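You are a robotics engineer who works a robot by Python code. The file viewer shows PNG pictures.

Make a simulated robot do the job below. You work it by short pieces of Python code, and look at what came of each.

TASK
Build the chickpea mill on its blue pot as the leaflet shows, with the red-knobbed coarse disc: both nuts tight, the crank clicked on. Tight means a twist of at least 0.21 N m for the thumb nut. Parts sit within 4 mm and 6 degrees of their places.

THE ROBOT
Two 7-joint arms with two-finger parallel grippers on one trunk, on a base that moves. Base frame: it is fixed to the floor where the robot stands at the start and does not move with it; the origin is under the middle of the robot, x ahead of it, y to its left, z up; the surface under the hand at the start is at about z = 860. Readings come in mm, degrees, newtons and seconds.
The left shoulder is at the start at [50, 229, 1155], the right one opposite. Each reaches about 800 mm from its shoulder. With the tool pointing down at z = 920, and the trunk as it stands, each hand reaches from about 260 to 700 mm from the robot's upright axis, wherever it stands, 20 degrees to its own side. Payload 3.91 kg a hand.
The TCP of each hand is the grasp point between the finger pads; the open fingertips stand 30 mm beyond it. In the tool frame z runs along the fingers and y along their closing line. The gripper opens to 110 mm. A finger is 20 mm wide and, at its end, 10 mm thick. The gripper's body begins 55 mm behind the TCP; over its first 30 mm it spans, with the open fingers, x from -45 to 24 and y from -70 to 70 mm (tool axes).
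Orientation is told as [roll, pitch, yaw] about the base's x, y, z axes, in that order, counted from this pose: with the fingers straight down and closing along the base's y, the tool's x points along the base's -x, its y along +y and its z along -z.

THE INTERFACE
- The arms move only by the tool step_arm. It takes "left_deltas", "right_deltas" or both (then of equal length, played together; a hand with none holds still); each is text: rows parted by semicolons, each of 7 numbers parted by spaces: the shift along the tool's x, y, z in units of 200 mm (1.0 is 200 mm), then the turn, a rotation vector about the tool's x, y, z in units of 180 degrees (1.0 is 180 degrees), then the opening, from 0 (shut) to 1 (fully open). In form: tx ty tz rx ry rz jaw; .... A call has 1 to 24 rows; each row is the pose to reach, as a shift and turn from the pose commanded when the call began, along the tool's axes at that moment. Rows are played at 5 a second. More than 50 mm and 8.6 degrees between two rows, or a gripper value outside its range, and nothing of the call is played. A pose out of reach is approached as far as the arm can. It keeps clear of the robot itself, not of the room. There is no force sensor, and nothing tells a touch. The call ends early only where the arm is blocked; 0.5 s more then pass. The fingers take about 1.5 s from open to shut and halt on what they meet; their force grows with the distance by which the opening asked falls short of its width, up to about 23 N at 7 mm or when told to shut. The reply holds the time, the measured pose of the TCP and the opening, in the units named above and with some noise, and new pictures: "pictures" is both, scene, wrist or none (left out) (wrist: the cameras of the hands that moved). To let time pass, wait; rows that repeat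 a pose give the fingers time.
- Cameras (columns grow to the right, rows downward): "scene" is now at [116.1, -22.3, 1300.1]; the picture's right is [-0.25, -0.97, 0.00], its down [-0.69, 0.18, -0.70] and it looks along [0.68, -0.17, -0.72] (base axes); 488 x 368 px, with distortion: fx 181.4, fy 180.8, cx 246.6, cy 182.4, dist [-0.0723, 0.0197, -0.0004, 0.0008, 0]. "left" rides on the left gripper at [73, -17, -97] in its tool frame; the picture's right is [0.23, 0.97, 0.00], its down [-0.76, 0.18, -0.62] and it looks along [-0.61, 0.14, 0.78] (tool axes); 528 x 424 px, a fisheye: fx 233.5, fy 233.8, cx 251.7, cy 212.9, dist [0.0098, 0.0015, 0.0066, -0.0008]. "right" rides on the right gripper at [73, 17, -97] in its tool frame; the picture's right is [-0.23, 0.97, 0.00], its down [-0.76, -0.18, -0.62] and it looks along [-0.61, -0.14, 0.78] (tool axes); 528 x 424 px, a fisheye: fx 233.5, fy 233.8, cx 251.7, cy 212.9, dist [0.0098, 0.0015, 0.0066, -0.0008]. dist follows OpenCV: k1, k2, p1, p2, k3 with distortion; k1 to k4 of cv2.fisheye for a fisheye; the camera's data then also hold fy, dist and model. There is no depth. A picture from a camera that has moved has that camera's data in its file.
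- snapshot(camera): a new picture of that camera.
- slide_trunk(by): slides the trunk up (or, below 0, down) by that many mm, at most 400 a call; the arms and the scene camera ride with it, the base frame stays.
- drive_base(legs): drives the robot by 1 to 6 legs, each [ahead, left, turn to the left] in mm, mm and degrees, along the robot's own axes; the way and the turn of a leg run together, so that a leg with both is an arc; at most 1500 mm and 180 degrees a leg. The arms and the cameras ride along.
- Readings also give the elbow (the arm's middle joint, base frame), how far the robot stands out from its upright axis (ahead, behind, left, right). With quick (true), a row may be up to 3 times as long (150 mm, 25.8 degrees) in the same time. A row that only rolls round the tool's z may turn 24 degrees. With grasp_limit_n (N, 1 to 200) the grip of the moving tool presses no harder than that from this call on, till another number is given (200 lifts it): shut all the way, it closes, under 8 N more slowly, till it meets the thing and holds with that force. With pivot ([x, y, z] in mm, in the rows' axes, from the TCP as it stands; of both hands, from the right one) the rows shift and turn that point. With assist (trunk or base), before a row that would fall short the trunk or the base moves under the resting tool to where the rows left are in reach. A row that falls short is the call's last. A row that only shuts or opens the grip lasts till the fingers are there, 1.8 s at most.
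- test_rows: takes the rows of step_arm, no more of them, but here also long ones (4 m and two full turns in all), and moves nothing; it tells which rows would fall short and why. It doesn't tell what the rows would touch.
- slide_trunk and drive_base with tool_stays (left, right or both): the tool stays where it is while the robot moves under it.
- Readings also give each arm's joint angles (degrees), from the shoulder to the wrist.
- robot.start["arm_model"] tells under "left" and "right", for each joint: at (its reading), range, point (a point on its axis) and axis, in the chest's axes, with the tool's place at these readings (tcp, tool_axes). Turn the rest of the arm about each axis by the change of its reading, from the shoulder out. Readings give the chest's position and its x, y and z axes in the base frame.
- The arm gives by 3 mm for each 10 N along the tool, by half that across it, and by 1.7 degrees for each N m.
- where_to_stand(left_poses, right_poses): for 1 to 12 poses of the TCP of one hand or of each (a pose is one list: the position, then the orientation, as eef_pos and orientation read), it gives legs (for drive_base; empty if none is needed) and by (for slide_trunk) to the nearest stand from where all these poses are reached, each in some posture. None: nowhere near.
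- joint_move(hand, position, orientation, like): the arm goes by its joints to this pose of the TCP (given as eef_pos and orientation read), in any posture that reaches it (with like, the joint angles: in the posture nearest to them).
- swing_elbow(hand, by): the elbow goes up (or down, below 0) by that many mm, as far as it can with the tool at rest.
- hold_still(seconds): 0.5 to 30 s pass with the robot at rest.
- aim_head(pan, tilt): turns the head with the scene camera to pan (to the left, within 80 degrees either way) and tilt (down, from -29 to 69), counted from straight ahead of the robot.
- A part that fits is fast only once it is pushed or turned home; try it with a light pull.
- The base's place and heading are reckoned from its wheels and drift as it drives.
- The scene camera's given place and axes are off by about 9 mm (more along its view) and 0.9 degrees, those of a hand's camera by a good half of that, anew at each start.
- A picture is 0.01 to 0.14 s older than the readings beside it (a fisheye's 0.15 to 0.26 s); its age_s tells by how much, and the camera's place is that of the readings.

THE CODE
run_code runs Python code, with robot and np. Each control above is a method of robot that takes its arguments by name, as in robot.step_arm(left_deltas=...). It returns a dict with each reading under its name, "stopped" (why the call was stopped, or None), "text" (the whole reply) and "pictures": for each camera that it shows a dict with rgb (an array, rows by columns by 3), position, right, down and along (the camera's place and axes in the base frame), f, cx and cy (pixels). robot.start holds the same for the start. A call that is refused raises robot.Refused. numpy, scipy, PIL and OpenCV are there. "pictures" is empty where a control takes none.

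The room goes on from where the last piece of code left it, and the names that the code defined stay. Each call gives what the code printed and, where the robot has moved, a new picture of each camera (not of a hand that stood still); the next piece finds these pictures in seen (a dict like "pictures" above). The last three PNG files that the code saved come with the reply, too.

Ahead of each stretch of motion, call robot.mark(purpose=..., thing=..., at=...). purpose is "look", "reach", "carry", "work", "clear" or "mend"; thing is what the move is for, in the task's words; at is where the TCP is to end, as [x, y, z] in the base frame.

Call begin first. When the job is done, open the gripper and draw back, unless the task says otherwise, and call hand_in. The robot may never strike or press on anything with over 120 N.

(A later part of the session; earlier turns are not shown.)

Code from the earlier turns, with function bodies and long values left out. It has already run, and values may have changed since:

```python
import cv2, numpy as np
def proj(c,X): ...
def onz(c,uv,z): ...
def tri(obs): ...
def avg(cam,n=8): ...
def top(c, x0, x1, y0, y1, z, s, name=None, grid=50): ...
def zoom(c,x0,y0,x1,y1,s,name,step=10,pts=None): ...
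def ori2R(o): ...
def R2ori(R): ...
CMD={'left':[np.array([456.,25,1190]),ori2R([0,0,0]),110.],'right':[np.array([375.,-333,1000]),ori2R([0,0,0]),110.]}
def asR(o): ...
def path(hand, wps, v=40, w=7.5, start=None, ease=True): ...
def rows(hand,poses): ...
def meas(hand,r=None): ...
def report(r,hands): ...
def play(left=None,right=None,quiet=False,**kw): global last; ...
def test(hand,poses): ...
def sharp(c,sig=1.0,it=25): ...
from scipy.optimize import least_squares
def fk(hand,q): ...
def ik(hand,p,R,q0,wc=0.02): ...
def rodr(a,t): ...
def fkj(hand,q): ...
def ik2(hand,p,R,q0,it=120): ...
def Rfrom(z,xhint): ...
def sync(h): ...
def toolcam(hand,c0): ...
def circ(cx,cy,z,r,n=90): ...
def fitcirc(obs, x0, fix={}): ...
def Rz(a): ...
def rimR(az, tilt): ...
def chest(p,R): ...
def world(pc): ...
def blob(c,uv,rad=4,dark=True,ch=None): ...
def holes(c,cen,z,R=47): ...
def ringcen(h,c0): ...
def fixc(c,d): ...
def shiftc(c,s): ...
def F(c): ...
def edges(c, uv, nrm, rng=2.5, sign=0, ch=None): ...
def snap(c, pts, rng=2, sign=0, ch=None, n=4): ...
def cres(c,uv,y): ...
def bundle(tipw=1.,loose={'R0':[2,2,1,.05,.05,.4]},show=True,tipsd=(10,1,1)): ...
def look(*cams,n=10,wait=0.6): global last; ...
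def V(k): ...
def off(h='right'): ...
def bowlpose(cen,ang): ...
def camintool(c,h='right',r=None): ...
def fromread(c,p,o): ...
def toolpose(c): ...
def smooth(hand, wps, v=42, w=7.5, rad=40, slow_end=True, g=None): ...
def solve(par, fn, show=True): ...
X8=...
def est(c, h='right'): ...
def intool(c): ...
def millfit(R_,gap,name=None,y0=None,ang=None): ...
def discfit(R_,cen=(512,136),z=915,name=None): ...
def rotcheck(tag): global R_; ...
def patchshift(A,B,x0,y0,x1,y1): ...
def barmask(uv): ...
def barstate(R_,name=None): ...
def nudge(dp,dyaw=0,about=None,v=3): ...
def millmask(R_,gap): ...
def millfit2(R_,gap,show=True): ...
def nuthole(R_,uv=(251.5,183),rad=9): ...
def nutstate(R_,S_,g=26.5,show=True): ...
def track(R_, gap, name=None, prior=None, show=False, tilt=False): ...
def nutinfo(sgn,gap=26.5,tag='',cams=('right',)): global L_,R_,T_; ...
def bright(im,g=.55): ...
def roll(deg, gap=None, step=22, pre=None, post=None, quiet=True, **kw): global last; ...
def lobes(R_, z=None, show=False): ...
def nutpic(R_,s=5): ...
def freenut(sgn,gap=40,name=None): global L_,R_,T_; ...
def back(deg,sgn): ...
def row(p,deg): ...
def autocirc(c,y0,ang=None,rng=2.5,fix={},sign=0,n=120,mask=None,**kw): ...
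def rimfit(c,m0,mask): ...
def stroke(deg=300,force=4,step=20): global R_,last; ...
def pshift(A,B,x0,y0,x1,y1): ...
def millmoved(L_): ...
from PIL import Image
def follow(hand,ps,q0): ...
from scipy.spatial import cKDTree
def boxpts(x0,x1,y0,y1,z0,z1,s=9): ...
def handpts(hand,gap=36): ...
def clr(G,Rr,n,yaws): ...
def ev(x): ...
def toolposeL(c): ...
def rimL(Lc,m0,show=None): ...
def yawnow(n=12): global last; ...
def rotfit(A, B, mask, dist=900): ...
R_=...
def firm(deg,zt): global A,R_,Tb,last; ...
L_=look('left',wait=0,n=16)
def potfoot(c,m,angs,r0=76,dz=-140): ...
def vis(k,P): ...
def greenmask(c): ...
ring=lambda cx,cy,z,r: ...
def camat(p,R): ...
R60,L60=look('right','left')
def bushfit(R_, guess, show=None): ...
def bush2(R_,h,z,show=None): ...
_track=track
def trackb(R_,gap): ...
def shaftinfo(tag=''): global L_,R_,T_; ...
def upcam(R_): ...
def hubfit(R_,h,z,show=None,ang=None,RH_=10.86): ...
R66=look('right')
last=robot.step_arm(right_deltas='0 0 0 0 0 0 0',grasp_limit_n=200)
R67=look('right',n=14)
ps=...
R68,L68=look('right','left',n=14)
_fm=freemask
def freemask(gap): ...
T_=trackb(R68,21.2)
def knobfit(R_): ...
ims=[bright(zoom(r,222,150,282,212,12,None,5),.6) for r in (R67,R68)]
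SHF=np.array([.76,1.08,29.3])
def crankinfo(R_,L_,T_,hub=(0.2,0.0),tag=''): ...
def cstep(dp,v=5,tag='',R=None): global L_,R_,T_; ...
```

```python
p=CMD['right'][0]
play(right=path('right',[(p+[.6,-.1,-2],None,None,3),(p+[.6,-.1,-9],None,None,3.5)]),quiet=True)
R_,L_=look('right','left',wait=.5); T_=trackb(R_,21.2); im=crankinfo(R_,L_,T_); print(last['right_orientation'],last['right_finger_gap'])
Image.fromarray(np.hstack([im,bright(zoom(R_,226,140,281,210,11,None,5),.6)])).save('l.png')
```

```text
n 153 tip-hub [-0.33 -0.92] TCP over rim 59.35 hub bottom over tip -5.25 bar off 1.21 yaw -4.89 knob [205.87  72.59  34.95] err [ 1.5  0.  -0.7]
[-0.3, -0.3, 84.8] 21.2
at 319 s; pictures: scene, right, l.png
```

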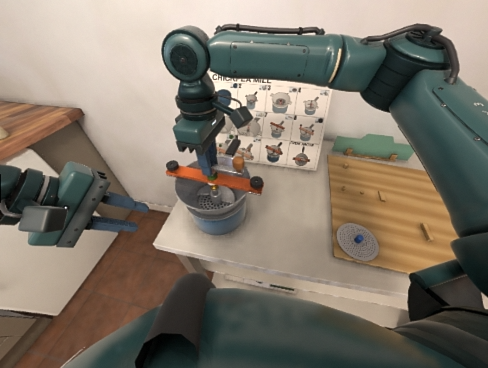

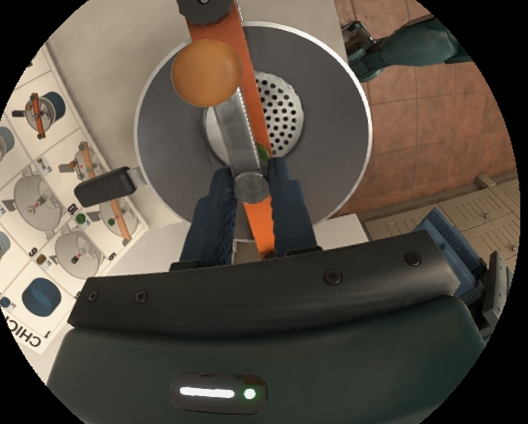

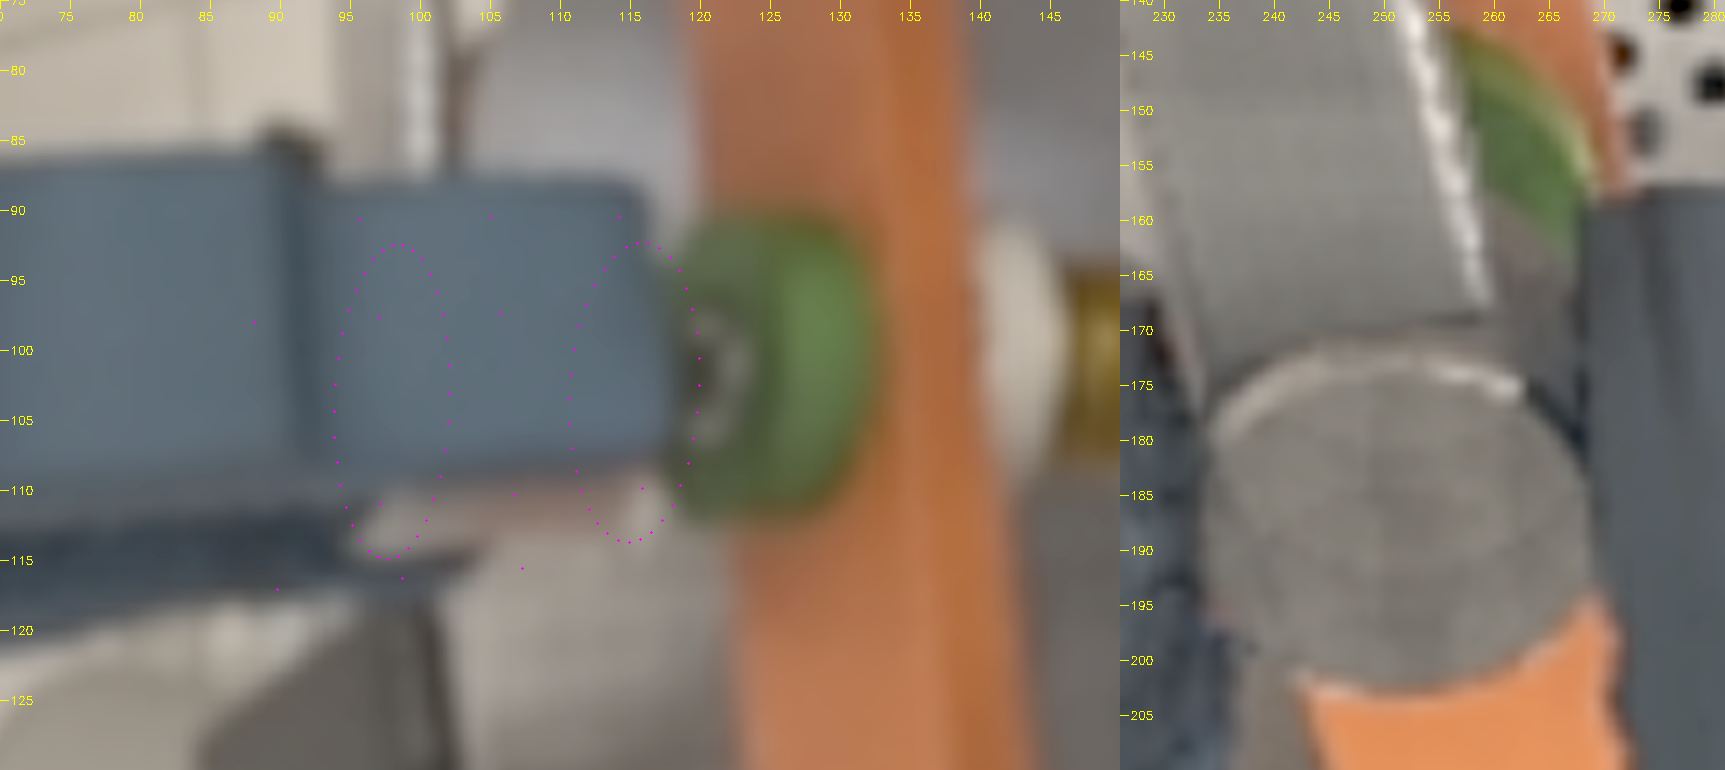

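```python
cstep([-.2,-.7,-5],v=2.5)
```

```text
n 155 tip-hub [ 0.39 -0.58] TCP over rim 53.27 hub bottom over tip -11.33 bar off 1.28 yaw -4.96 knob [205.82  72.57  34.98] err [ 1.1  0.9 -2.1]
[-0.3, -0.3, 84.8] 21.2
at 320 s; pictures: scene, right, l.png
```

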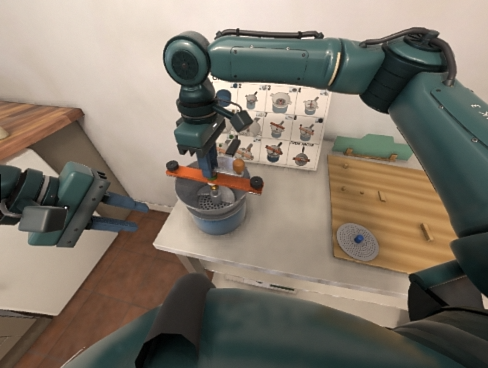

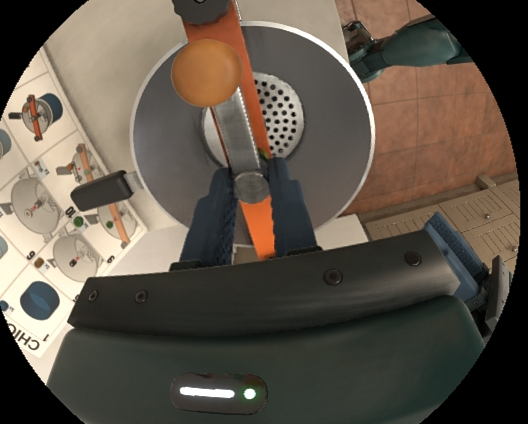

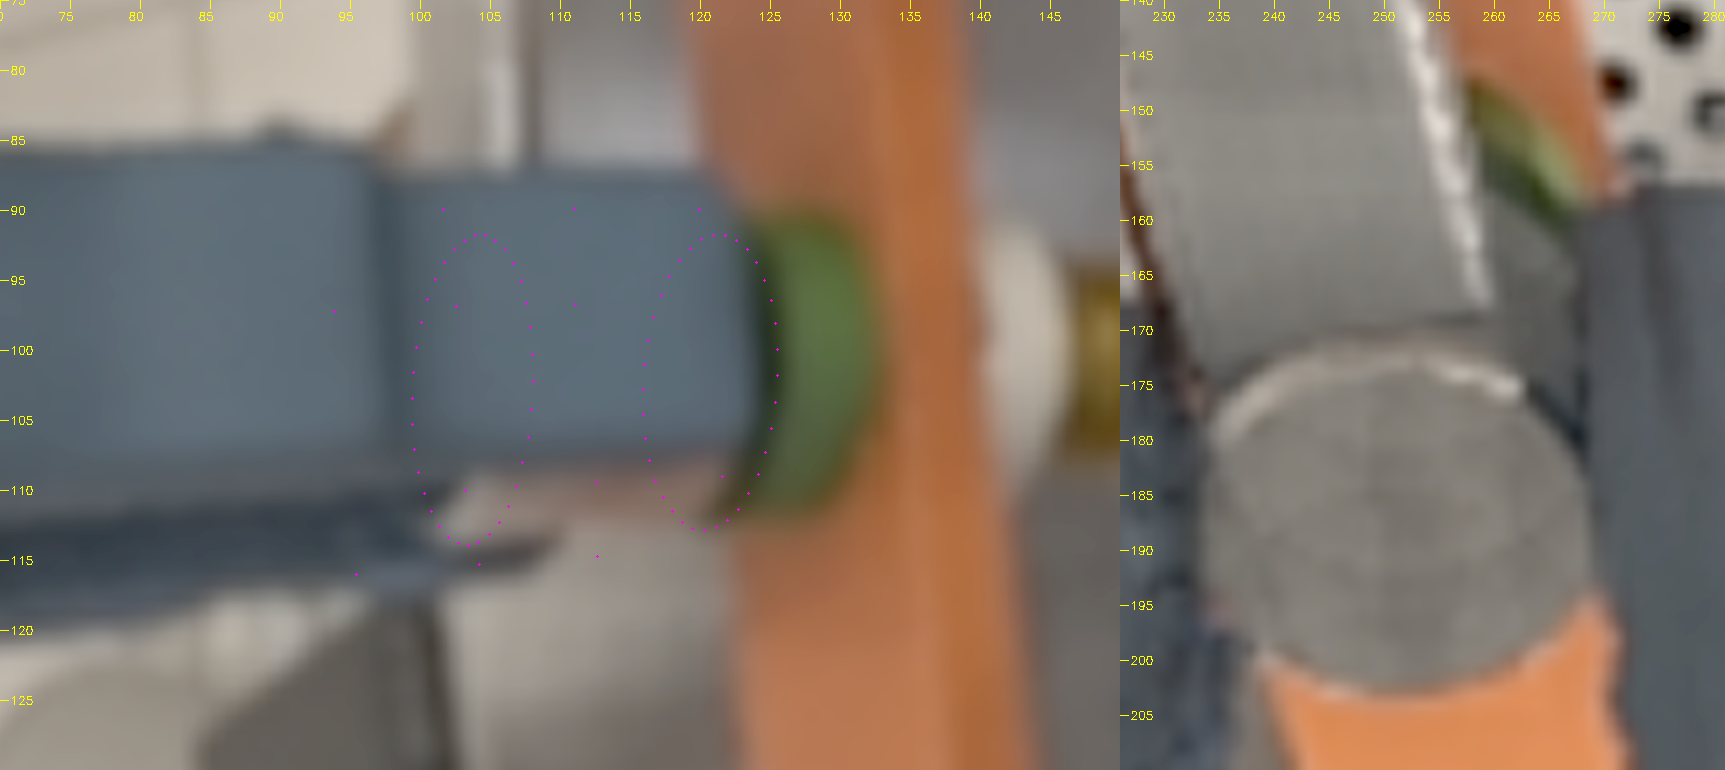

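```python
robot.mark(purpose='work',thing='crank (click on)',at=(CMD['right'][0]+[0,0,-5]).round(0).tolist())
cstep([0,-.3,-6],v=2)
```

```text
n 155 tip-hub [-0.09 -0.46] TCP over rim 51.23 hub bottom over tip -13.37 bar off 1.28 yaw -4.78 knob [205.59  73.63  35.24] err [1.8 0.3 2.2]
[-0.4, -0.3, 84.9] 21.2
at 322 s; pictures: scene, l.png
```

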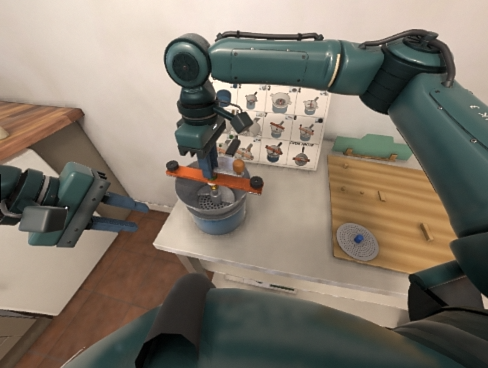

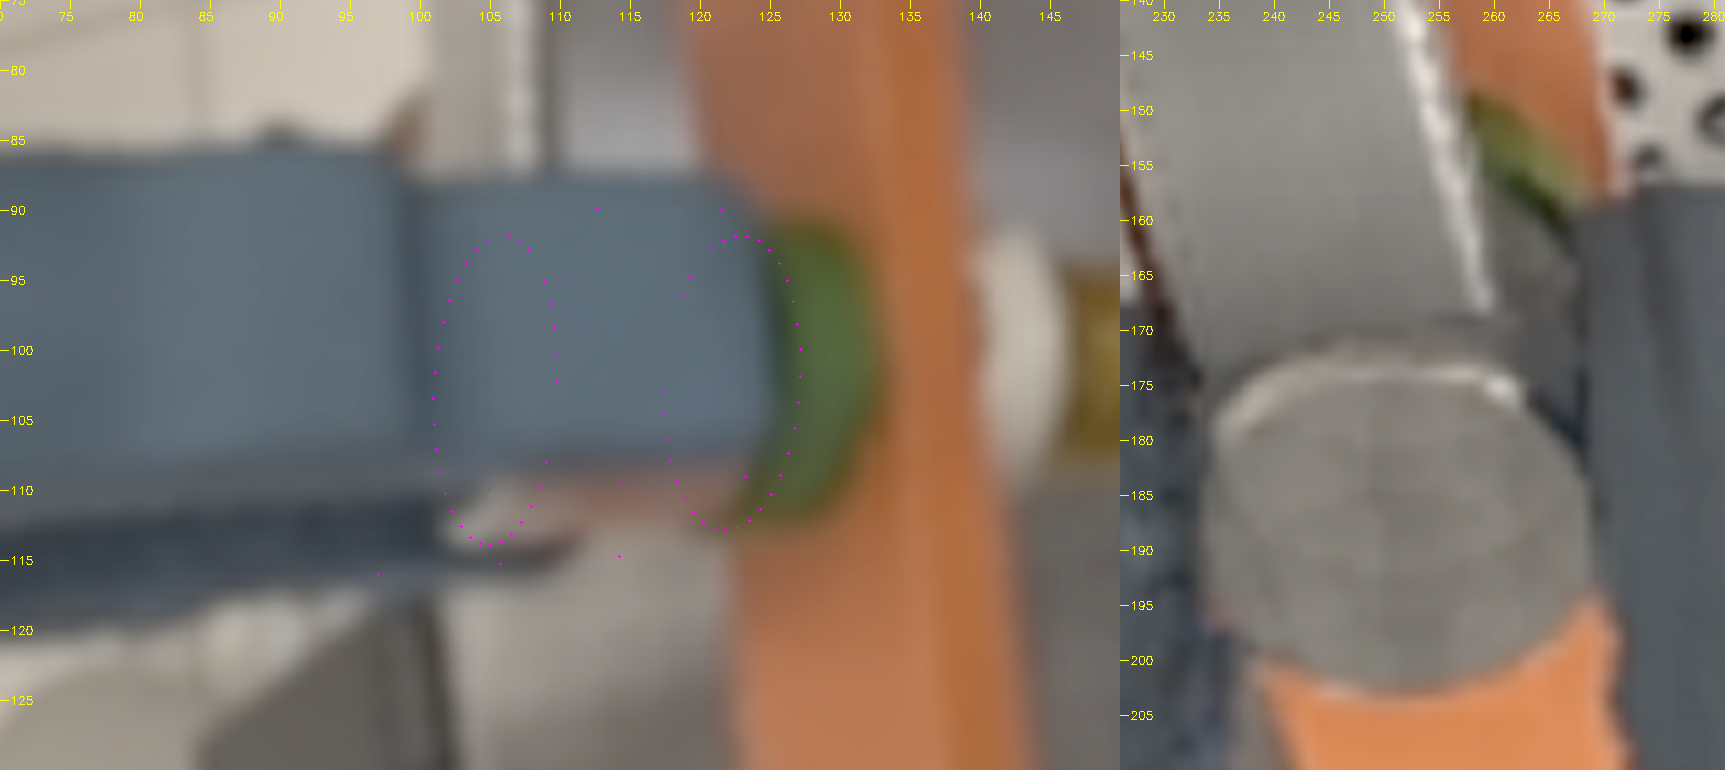

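```python
R69,L69,T69=R_,L_,T_
ims=[]
for r,T in ((R68,None),(R69,T69)):
    c=intool(r); aa=np.radians(np.arange(10,100,6.)); P=[np.c_[.2+11*np.cos(aa),11*np.sin(aa),z+0*aa] for z in (35.3,)]
    P+=[np.c_[.2+11*np.cos(aa),11*np.sin(aa),16.6+0*aa]]
    if T is not None:
        b=T['Ru'].T@(T['m']+[.85,.6,14.7]); P+=[np.c_[b[0]+12.55*np.cos(aa),b[1]+12.55*np.sin(aa),b[2]+dz+0*aa] for dz in (0,7.7)]; print('bush top in tool',b)
    ims.append(bright(zoom(r,250,145,278,182,24,None,5,proj(c,np.vstack(P))),.6))
Image.fromarray(np.hstack(ims)).save('b.png')
S_=look('scene',wait=0,n=16)
Image.fromarray(bright(zoom(S_,195,145,255,200,16,None,5),.8)).save('s.png')
```

```text
bush top in tool [ 1.14 -0.09 36.53]
at 322 s; pictures: b.png, s.png
```

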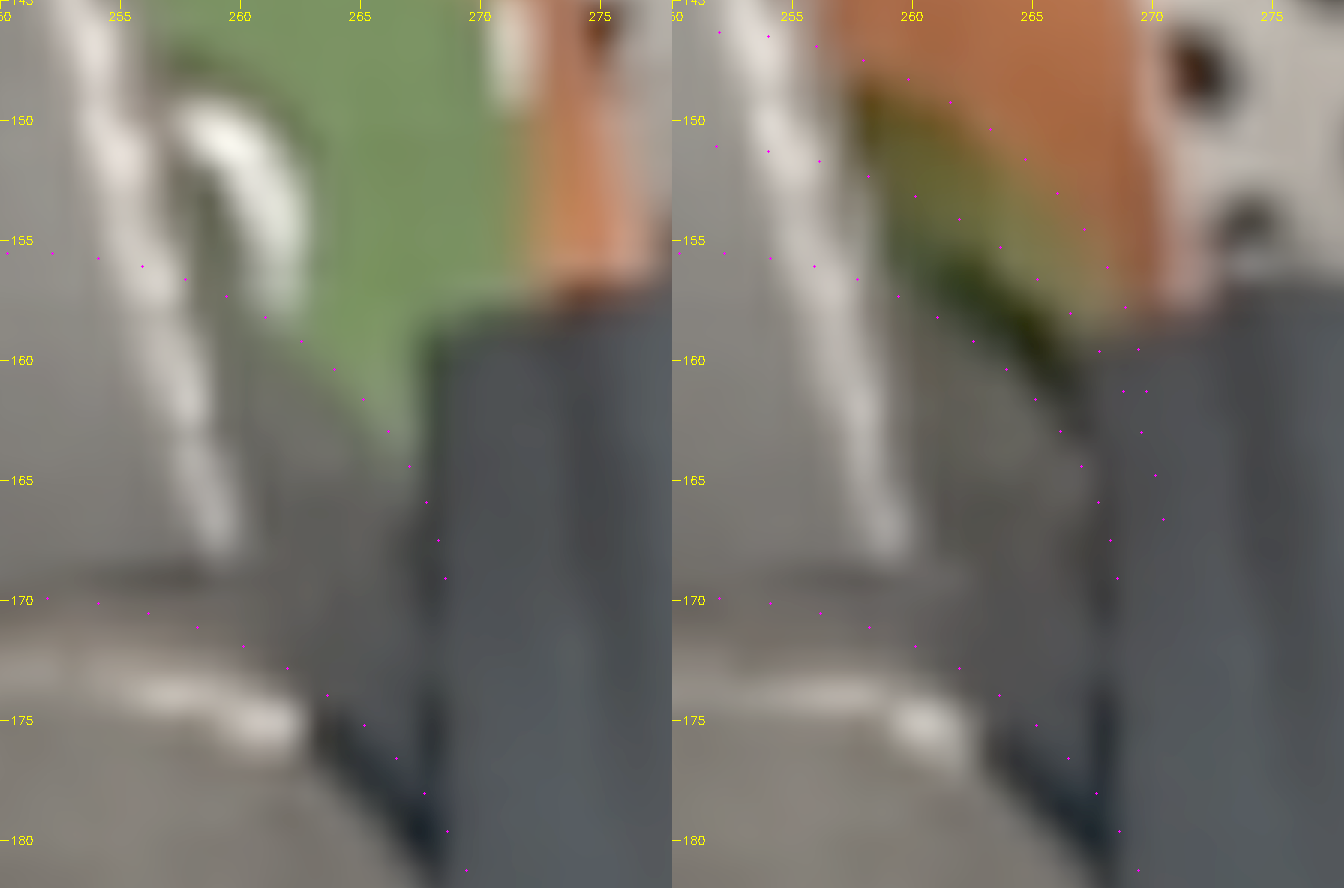

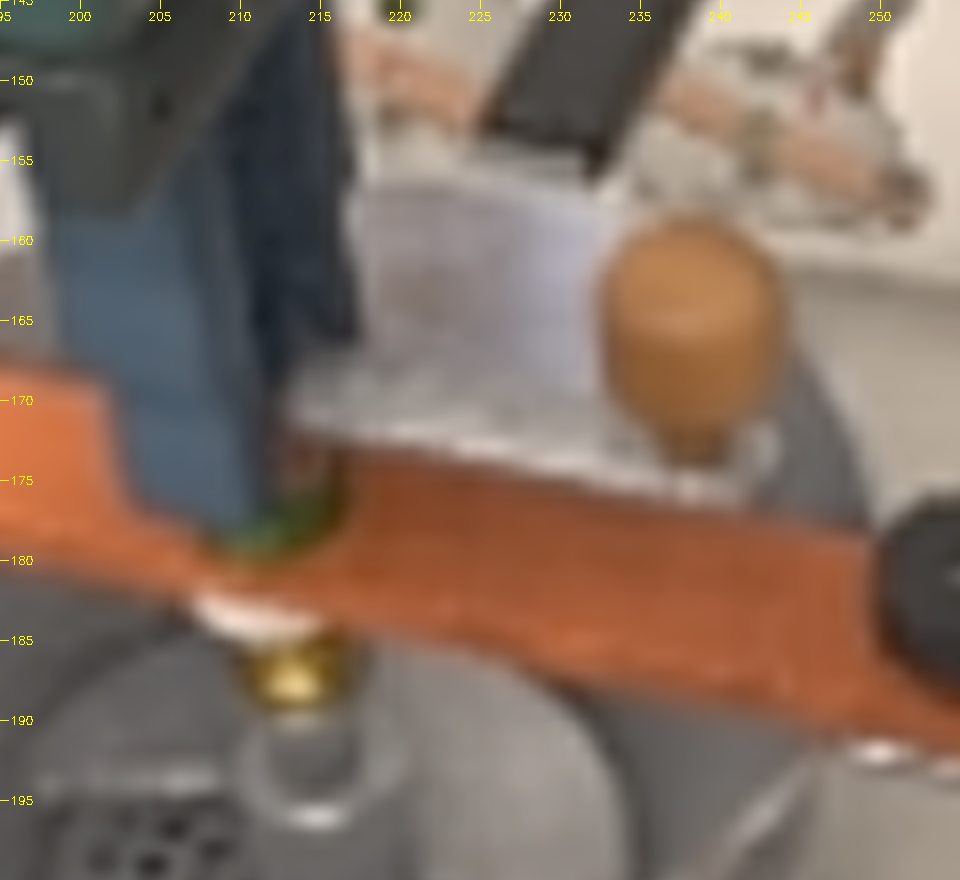

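```python
cstep([0,0,-2.5],v=1.5); hubfit(R_,[251,188],15.8); print(pshift(L69,L_,98,108,114,118),pshift(L69,L_,140,90,160,110))
```

```text
n 156 tip-hub [-0.25 -0.61] TCP over rim 49.51 hub bottom over tip -15.09 bar off 1.19 yaw -4.87 knob [204.55  74.02  36.08] err [1.4 0.6 2.4]
[-0.5, -0.5, 84.9] 21.1
hub in tool: at z [-0.75 -0.68 15.8  10.8 ] by size [-1.28 -0.91 16.58 10.86] 0.31 60
[np.float64(0.625), np.float64(-0.125), 0.96] [np.float64(0.125), np.float64(-0.125), 0.99]
at 323 s; pictures: scene, l.png
```

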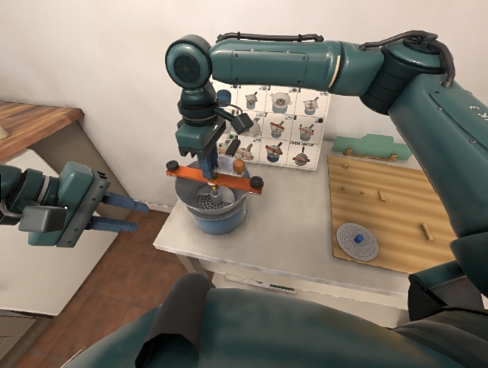

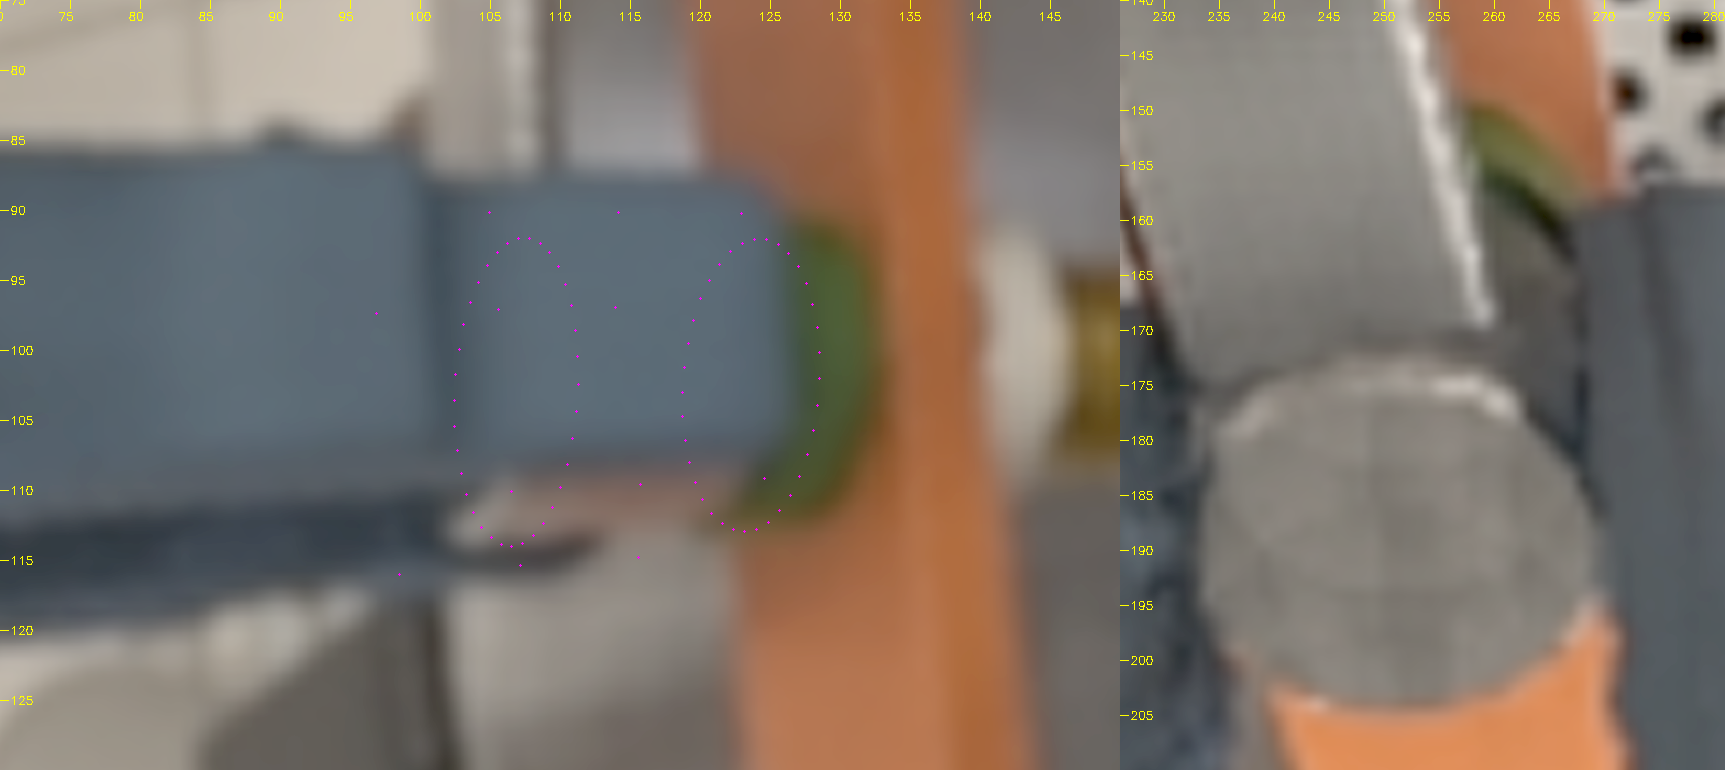

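```python
R70,L70,T70=R_,L_,T_
robot.mark(purpose='work',thing='crank (light pull to check the click)',at=(CMD['right'][0]+[0,0,10]).round(0).tolist())
play(right=nudge([0,0,4.6],v=2.5),quiet=True)
R71,L71=look('right','left',wait=.5); T71=trackb(R71,21.2); crankinfo(R71,L71,T71,tag='unloaded')
last=robot.step_arm(right_deltas='0 0 0 0 0 0 0',grasp_limit_n=6)
play(right=nudge([0,0,5.5],v=1.5),quiet=True)
R_,L_=look('right','left',wait=.5); T_=trackb(R_,21.2); im=crankinfo(R_,L_,T_,tag='pulled'); print(last['right_finger_gap'])
print('hub',pshift(L71,L_,100,109,114,116),'washer/spring',pshift(L71,L_,140,90,160,110),'bar',pshift(L71,L_,115,40,145,80))
Image.fromarray(np.hstack([im,bright(zoom(R_,226,140,281,210,11,None,5),.6)])).save('l.png')
Image.fromarray(np.vstack([bright(zoom(x,90,80,190,125,12,None,5),.6) for x in (L71,L_)])).save('b.png')
```

```text
unloaded n 157 tip-hub [-0.29 -0.71] TCP over rim 49.52 hub bottom over tip -15.08 bar off 1.21 yaw -4.87 knob [204.53  74.    36.06] err [ 1.5  0.9 -2.2]
pulled n 153 tip-hub [-0.44 -0.04] TCP over rim 51.74 hub bottom over tip -12.86 bar off 1.29 yaw -4.89 knob [204.51  72.44  34.98] err [ 1.1  0.1 -4.9]
21.7
hub [np.float64(-1.25), np.float64(-0.5), 0.92] washer/spring [np.float64(-0.75), np.float64(-0.25), 0.98] bar [np.float64(-0.125), np.float64(-0.25), 0.99]
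at 326 s; pictures: scene, l.png, b.png
```

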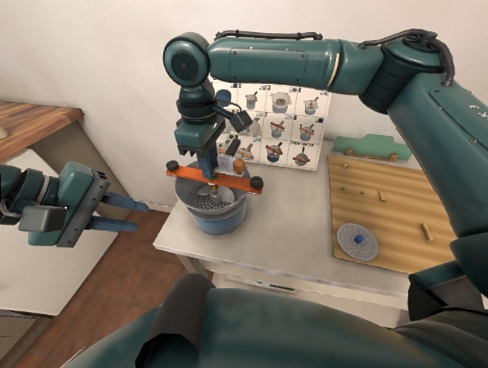

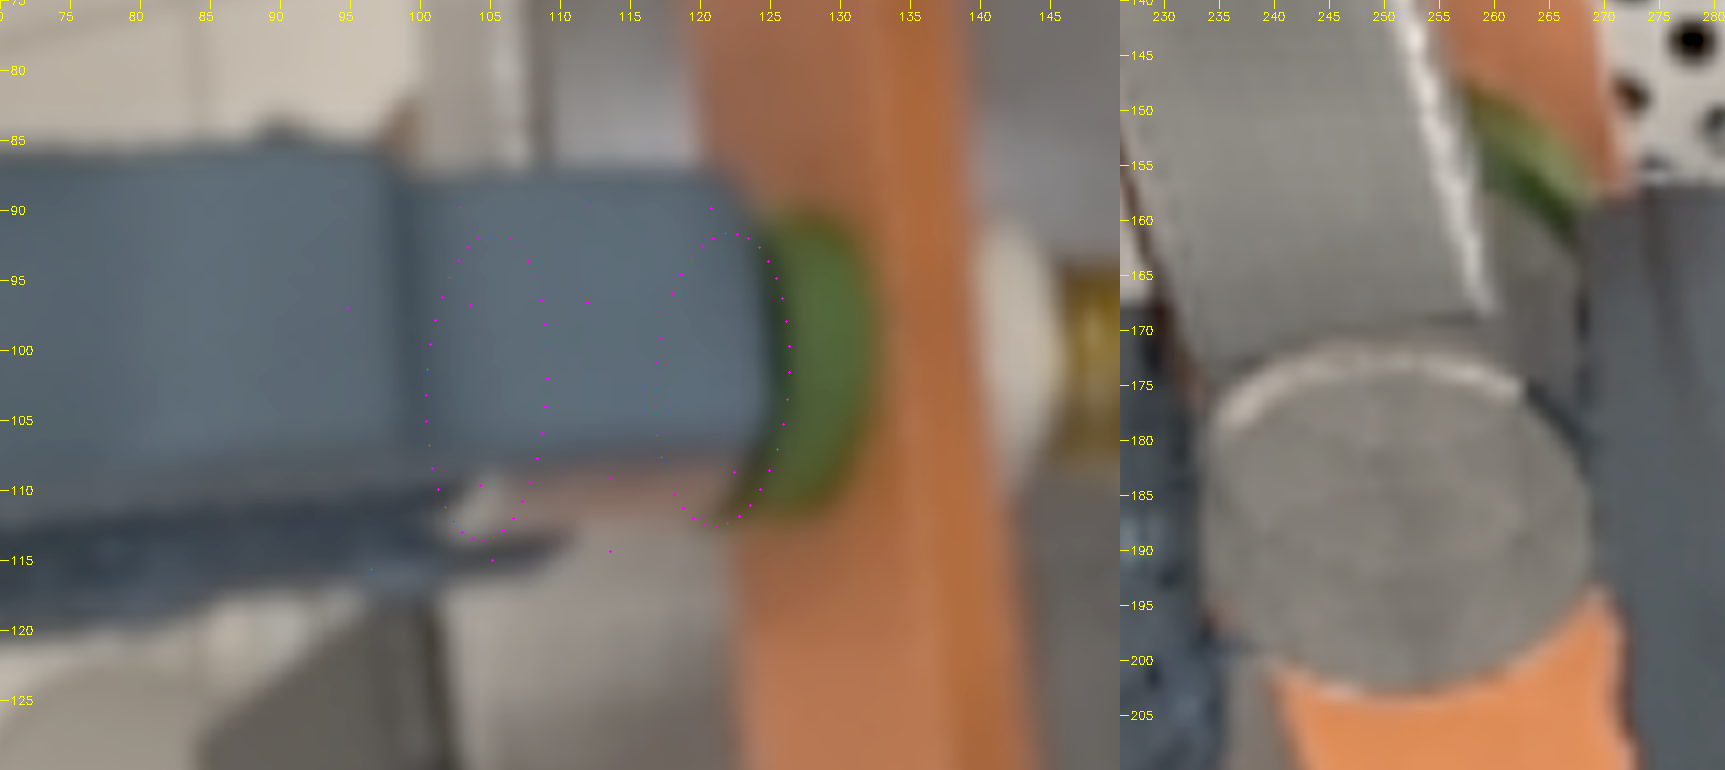

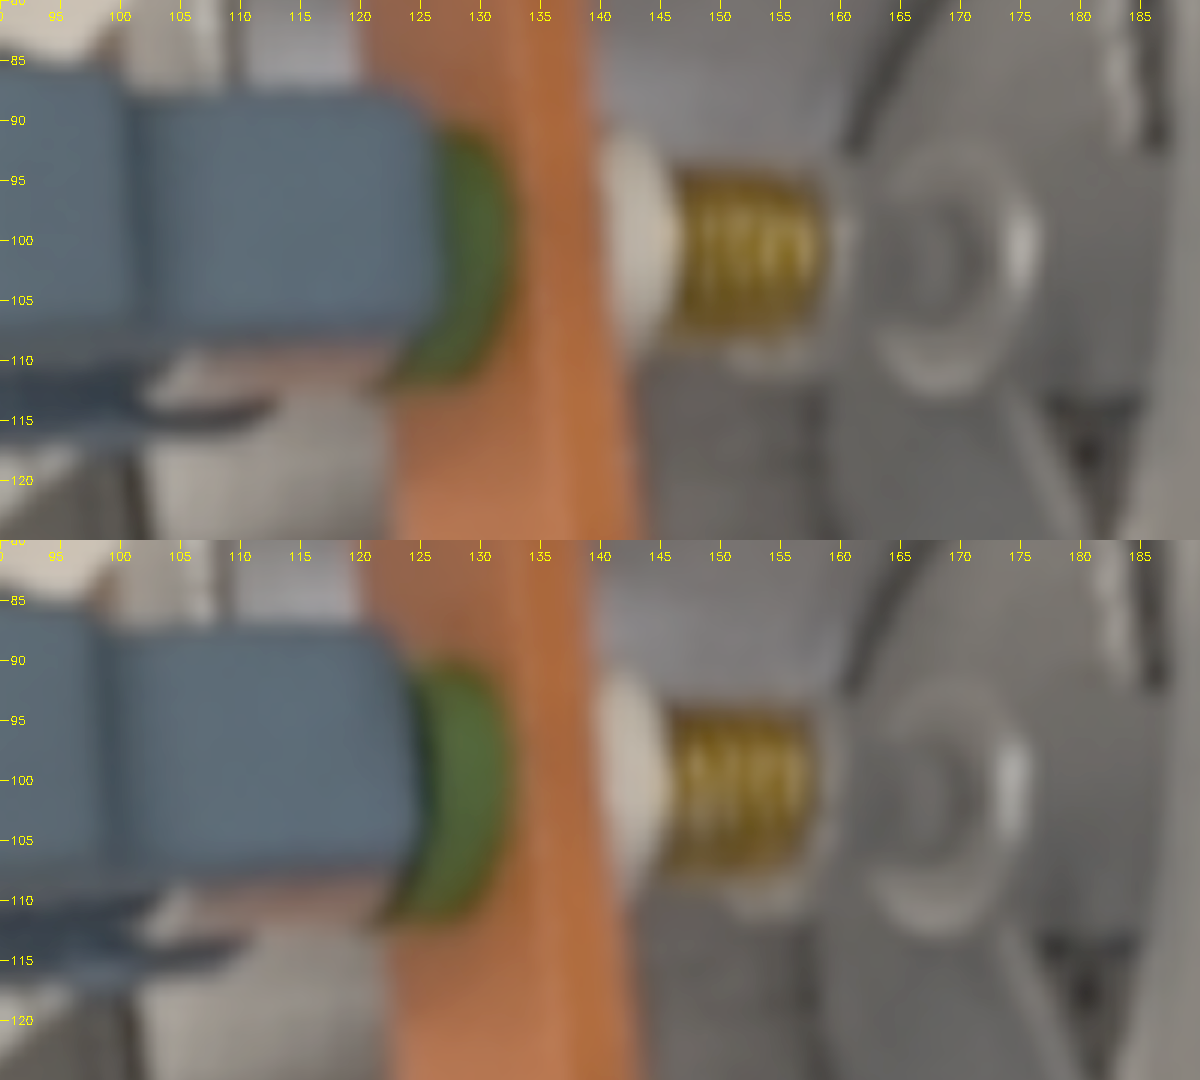

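```python
p=CMD['right'][0]; END=np.array([440,20,1135.])
CMD['right'][2]=50
ps=smooth('right',[(p+[0,0,78],None,70),(END,[0,0,100],100)],v=34,rad=30)
CMD['right'][2]=0
print([q.round(0).tolist() for q,R,g in ps])
pL,RL=meas('left'); tL=cKDTree(handpts('left',30)@RL.T+pL); print('clr',min(tL.query(handpts('right',g)@R.T+q)[0].min() for q,R,g in ps))
r=test('right',ps)
if 'every row' in r['text']:
    robot.mark(purpose='clear',thing='crank',at=END.tolist())
    last=robot.step_arm(right_deltas='0 0 0 0 0 0 %.4f'%(50/110),grasp_limit_n=200); CMD['right'][2]=50
    R72,L72=look('right','left',wait=.5); print(knobfit(R72))
    play(right=ps)
    R73,L73,S73=look('right','left','scene',n=16)
    Image.fromarray(bright(zoom(L73,50,0,280,230,5.5,None,20),.6)).save('l.png')
    Image.fromarray(bright(zoom(S73,150,130,280,245,10,None,10),.8)).save('s.png')
    zoom(R73,0,0,528,300,2.8,'r.png',0)
```

```text
[[511.0, 137.0, 1075.0], [511.0, 137.0, 1109.0], [501.0, 120.0, 1134.0], [483.0, 91.0, 1135.0], [466.0, 62.0, 1135.0], [448.0, 33.0, 1135.0], [440.0, 20.0, 1135.0]]
clr 76.42545025528547
every row is in reach
[206.19  71.35  34.02   0.97  -0.86]
right pos [ 438.9   20.8 1131.1] ori [ -0.4   0.  100.1] gap 100.4 err [-1.1  0.8 -3.9] [ 0.07 -0.39  0.1 ] j [110.8  33.4 -79.3 119.6 116.1 -99.8  14. ] t 329.4
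at 330 s; pictures: scene, right, l.png, s.png, r.png
```

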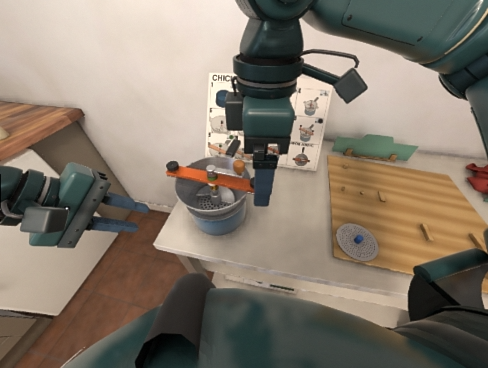

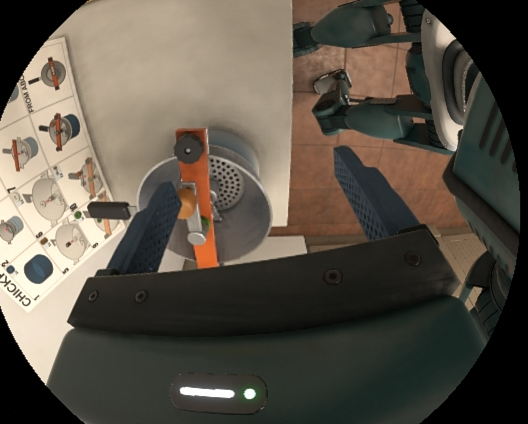

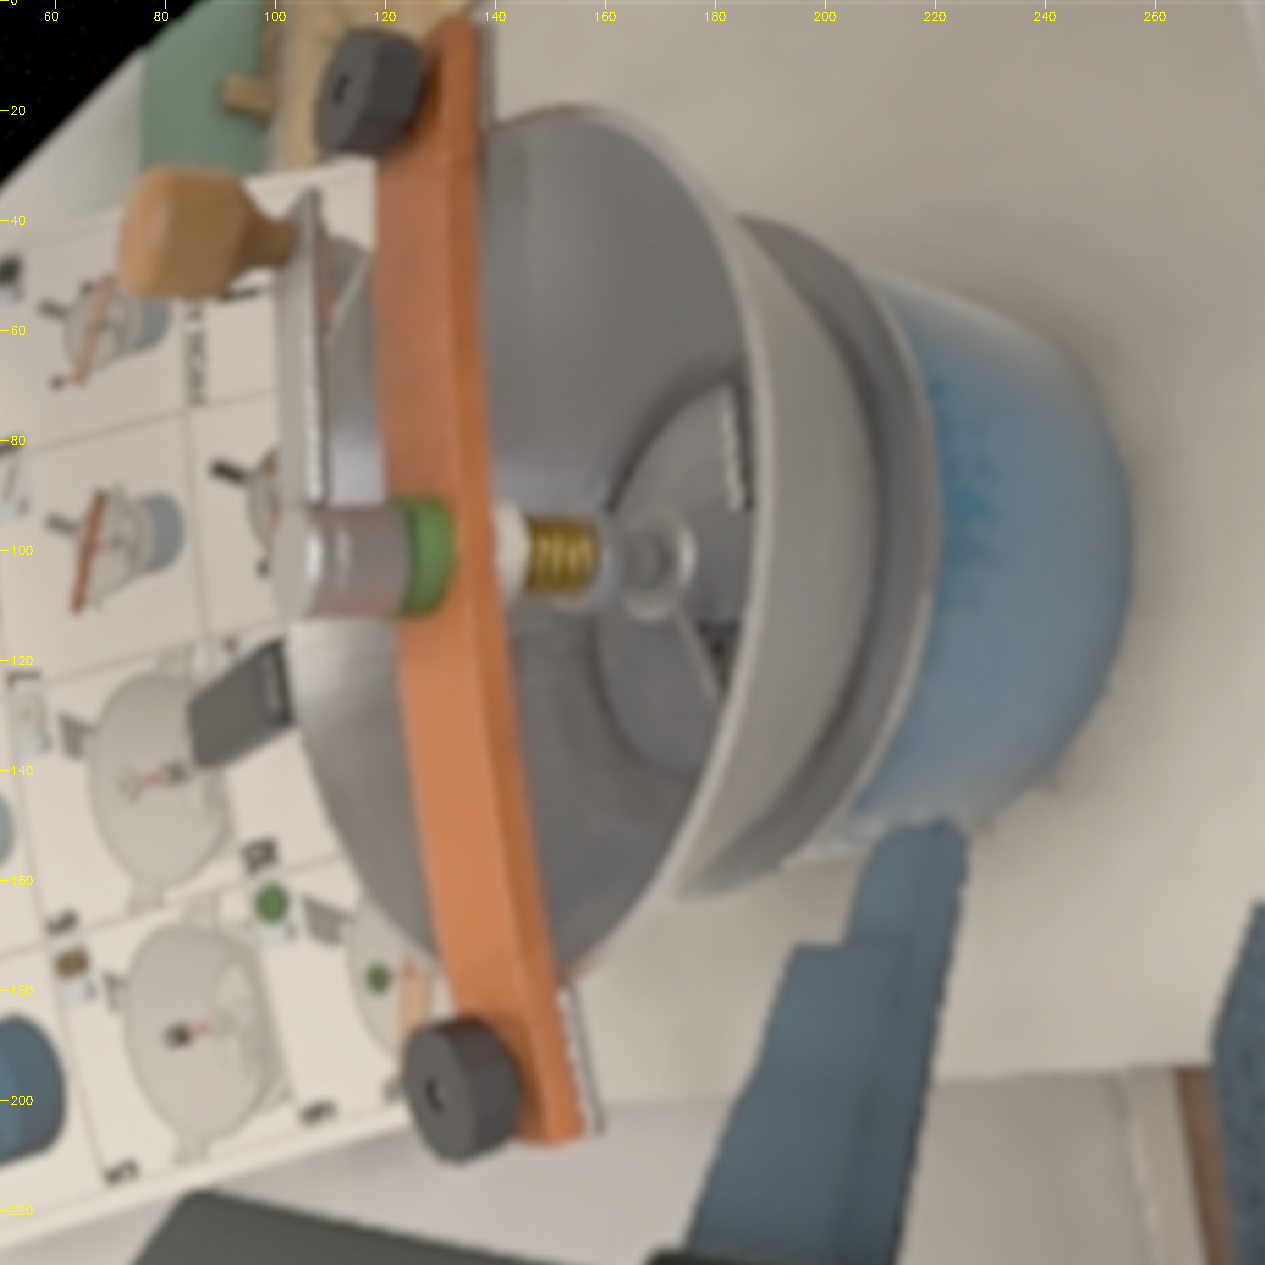

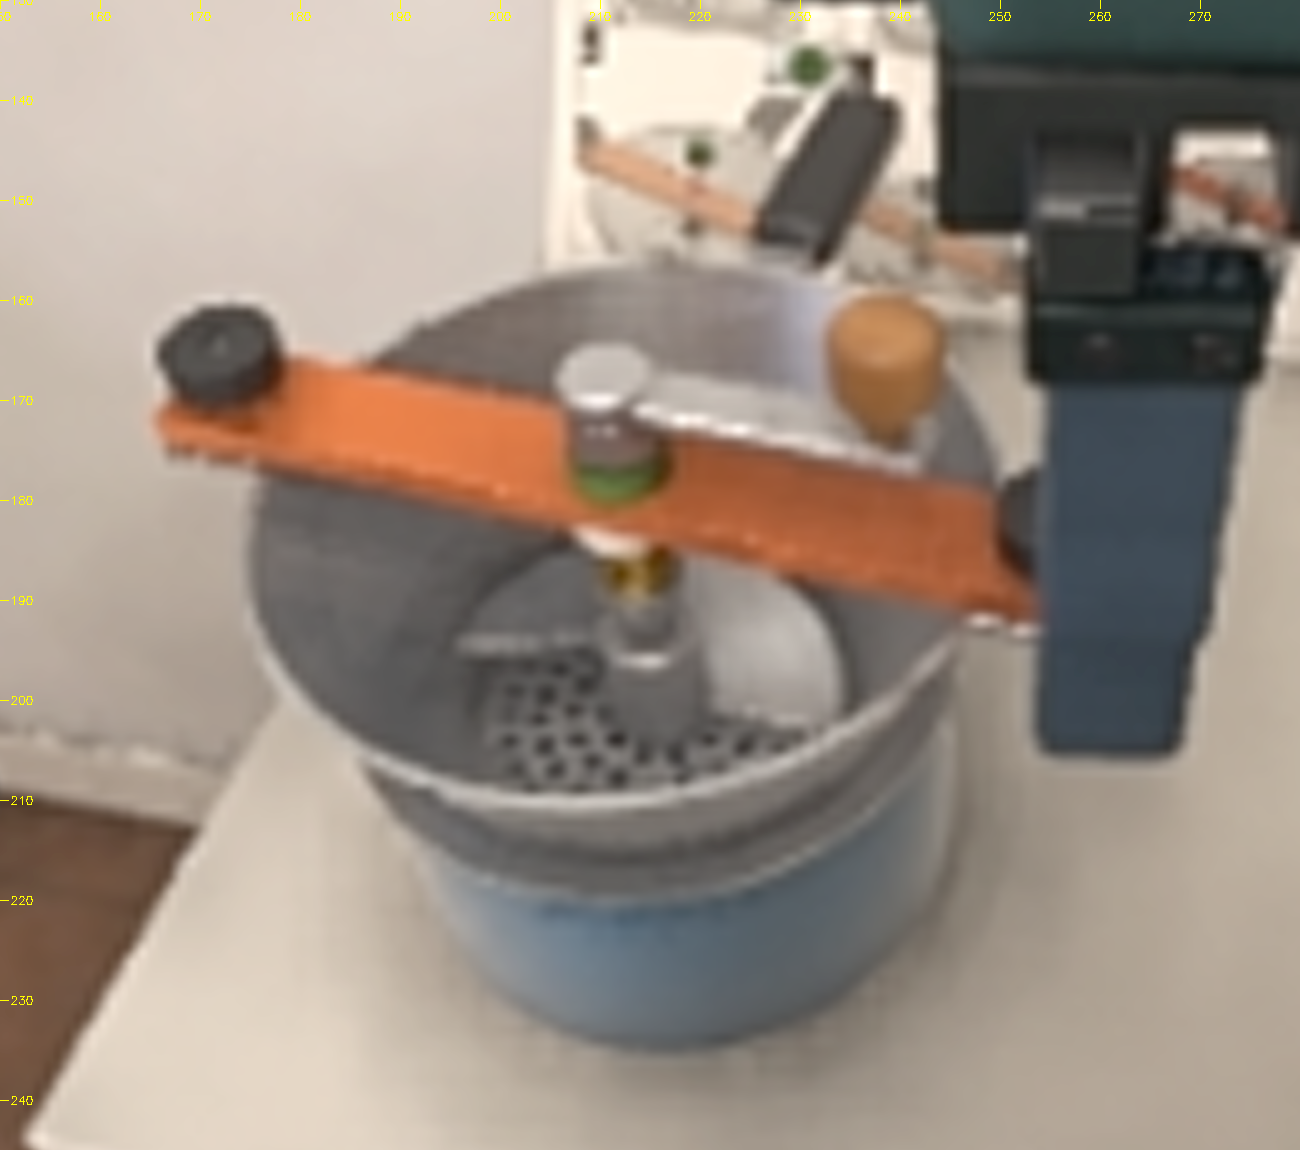

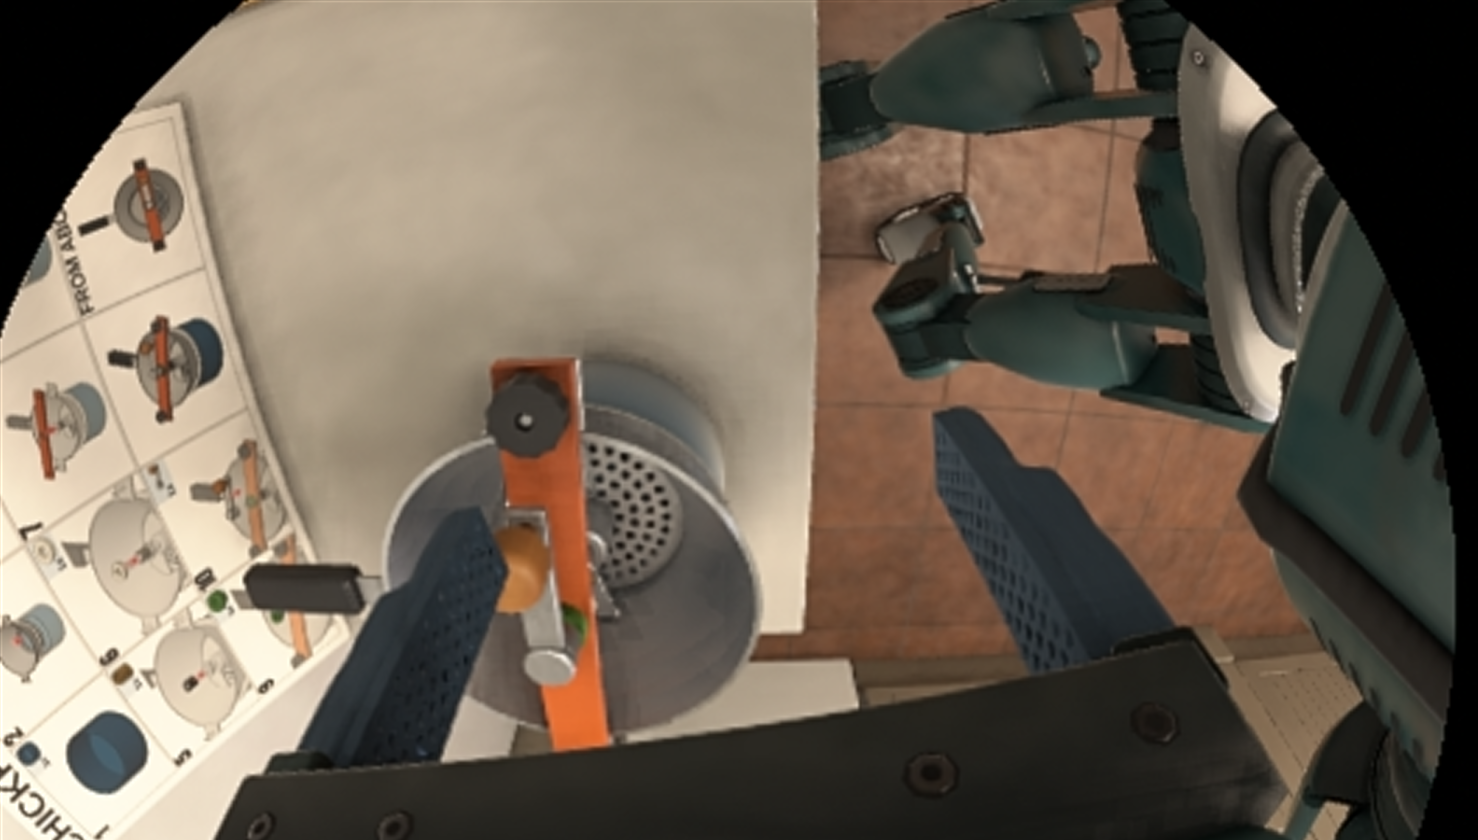

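```python
for nm,b in (('right nut',(108,5,132,30)),('left nut',(122,185,148,212)),('bowl flange',(195,70,228,130)),('pot foot',(235,70,265,140)),('paddle',(160,90,182,115))):
    print(nm,pshift(L60,L73,*b))
T=_track(R73,100,show=True)
e,X,g,ok=potfoot(T['c'],T['m'],np.arange(-150,-95,6.)); print(np.hypot(*X[ok&(g>4),:2].T).round(1))
Image.fromarray(np.hstack([bright(zoom(x,90,80,165,122,10,None,5),.6) for x in (L70,L73)])).save('l.png')
print(last['text'])
```

```text
right nut [np.float64(0.25), np.float64(0.375), 0.98]
left nut [np.float64(0.125), np.float64(0.125), 1.0]
bowl flange [np.float64(0.125), np.float64(0.125), 1.0]
pot foot [np.float64(0.0), np.float64(0.125), 1.0]
paddle [np.float64(0.375), np.float64(0.5), 0.96]
rim rel [71.45, 114.79, -131.37] 75 0.1 bar off 1.37 yaw -5.05 dw 0.03 [17, 38] res 0.13 abs [512.3, 136.2, 999.8]
[70.1 69.8 69.6]
clock: 330.0
left_eef_pos: [361.9, 245.8, 1037.2]
left_orientation: [-35.4, 8.0, 56.3]
left_finger_gap: 31.0
left_joint angles: [87.7, 72.5, -80.2, 139.0, -83.3, 59.3, -78.6]
left_elbow: [46.3, 514.0, 1159.6]
right_eef_pos: [440.3, 19.7, 1130.9]
right_orientation: [-0.2, 0.0, 99.9]
right_finger_gap: 100.4
right_joint angles: [110.7, 33.3, -79.4, 119.4, 116.1, -99.9, 14.0]
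right_elbow: [542.0, -256.5, 1259.4]
trunk travel left (down, up): [-381.0, 122.0]
robot x, y, heading: [111.4, -26.0, 23.8]
stands out: [385.0, 295.0, 579.0, 445.0]
chest position: [112.3, -26.6, 1161.9]
chest axes: [[0.9146, 0.4043, 0.0], [-0.4043, 0.9146, 0.0], [0.0, 0.0, 1.0]]
head pan, tilt: [-14.5, 45.7]
at 330 s; pictures: l.png
```

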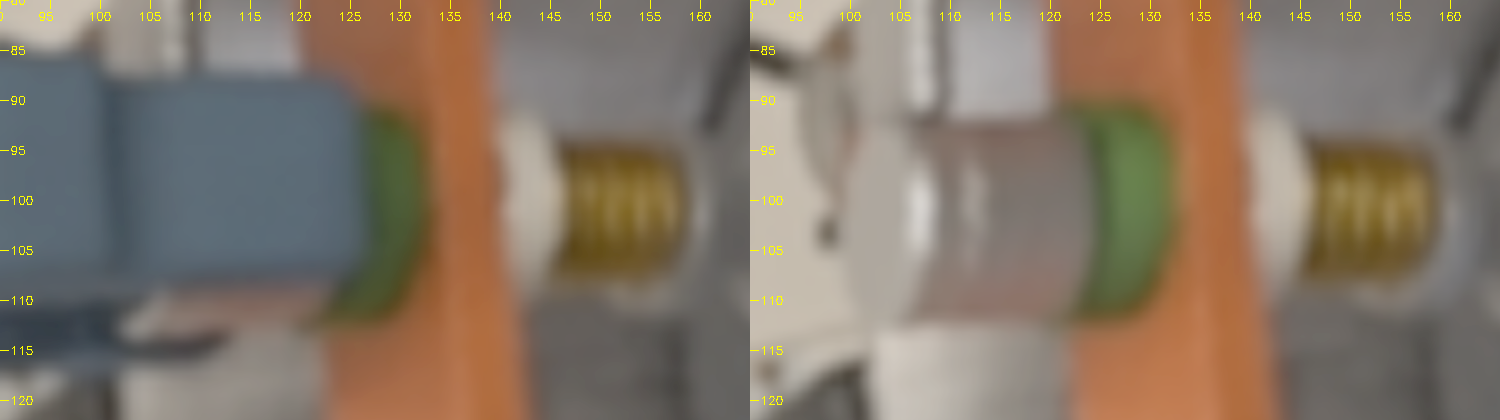

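Request:
hand_in()

```text
Handed in.
```

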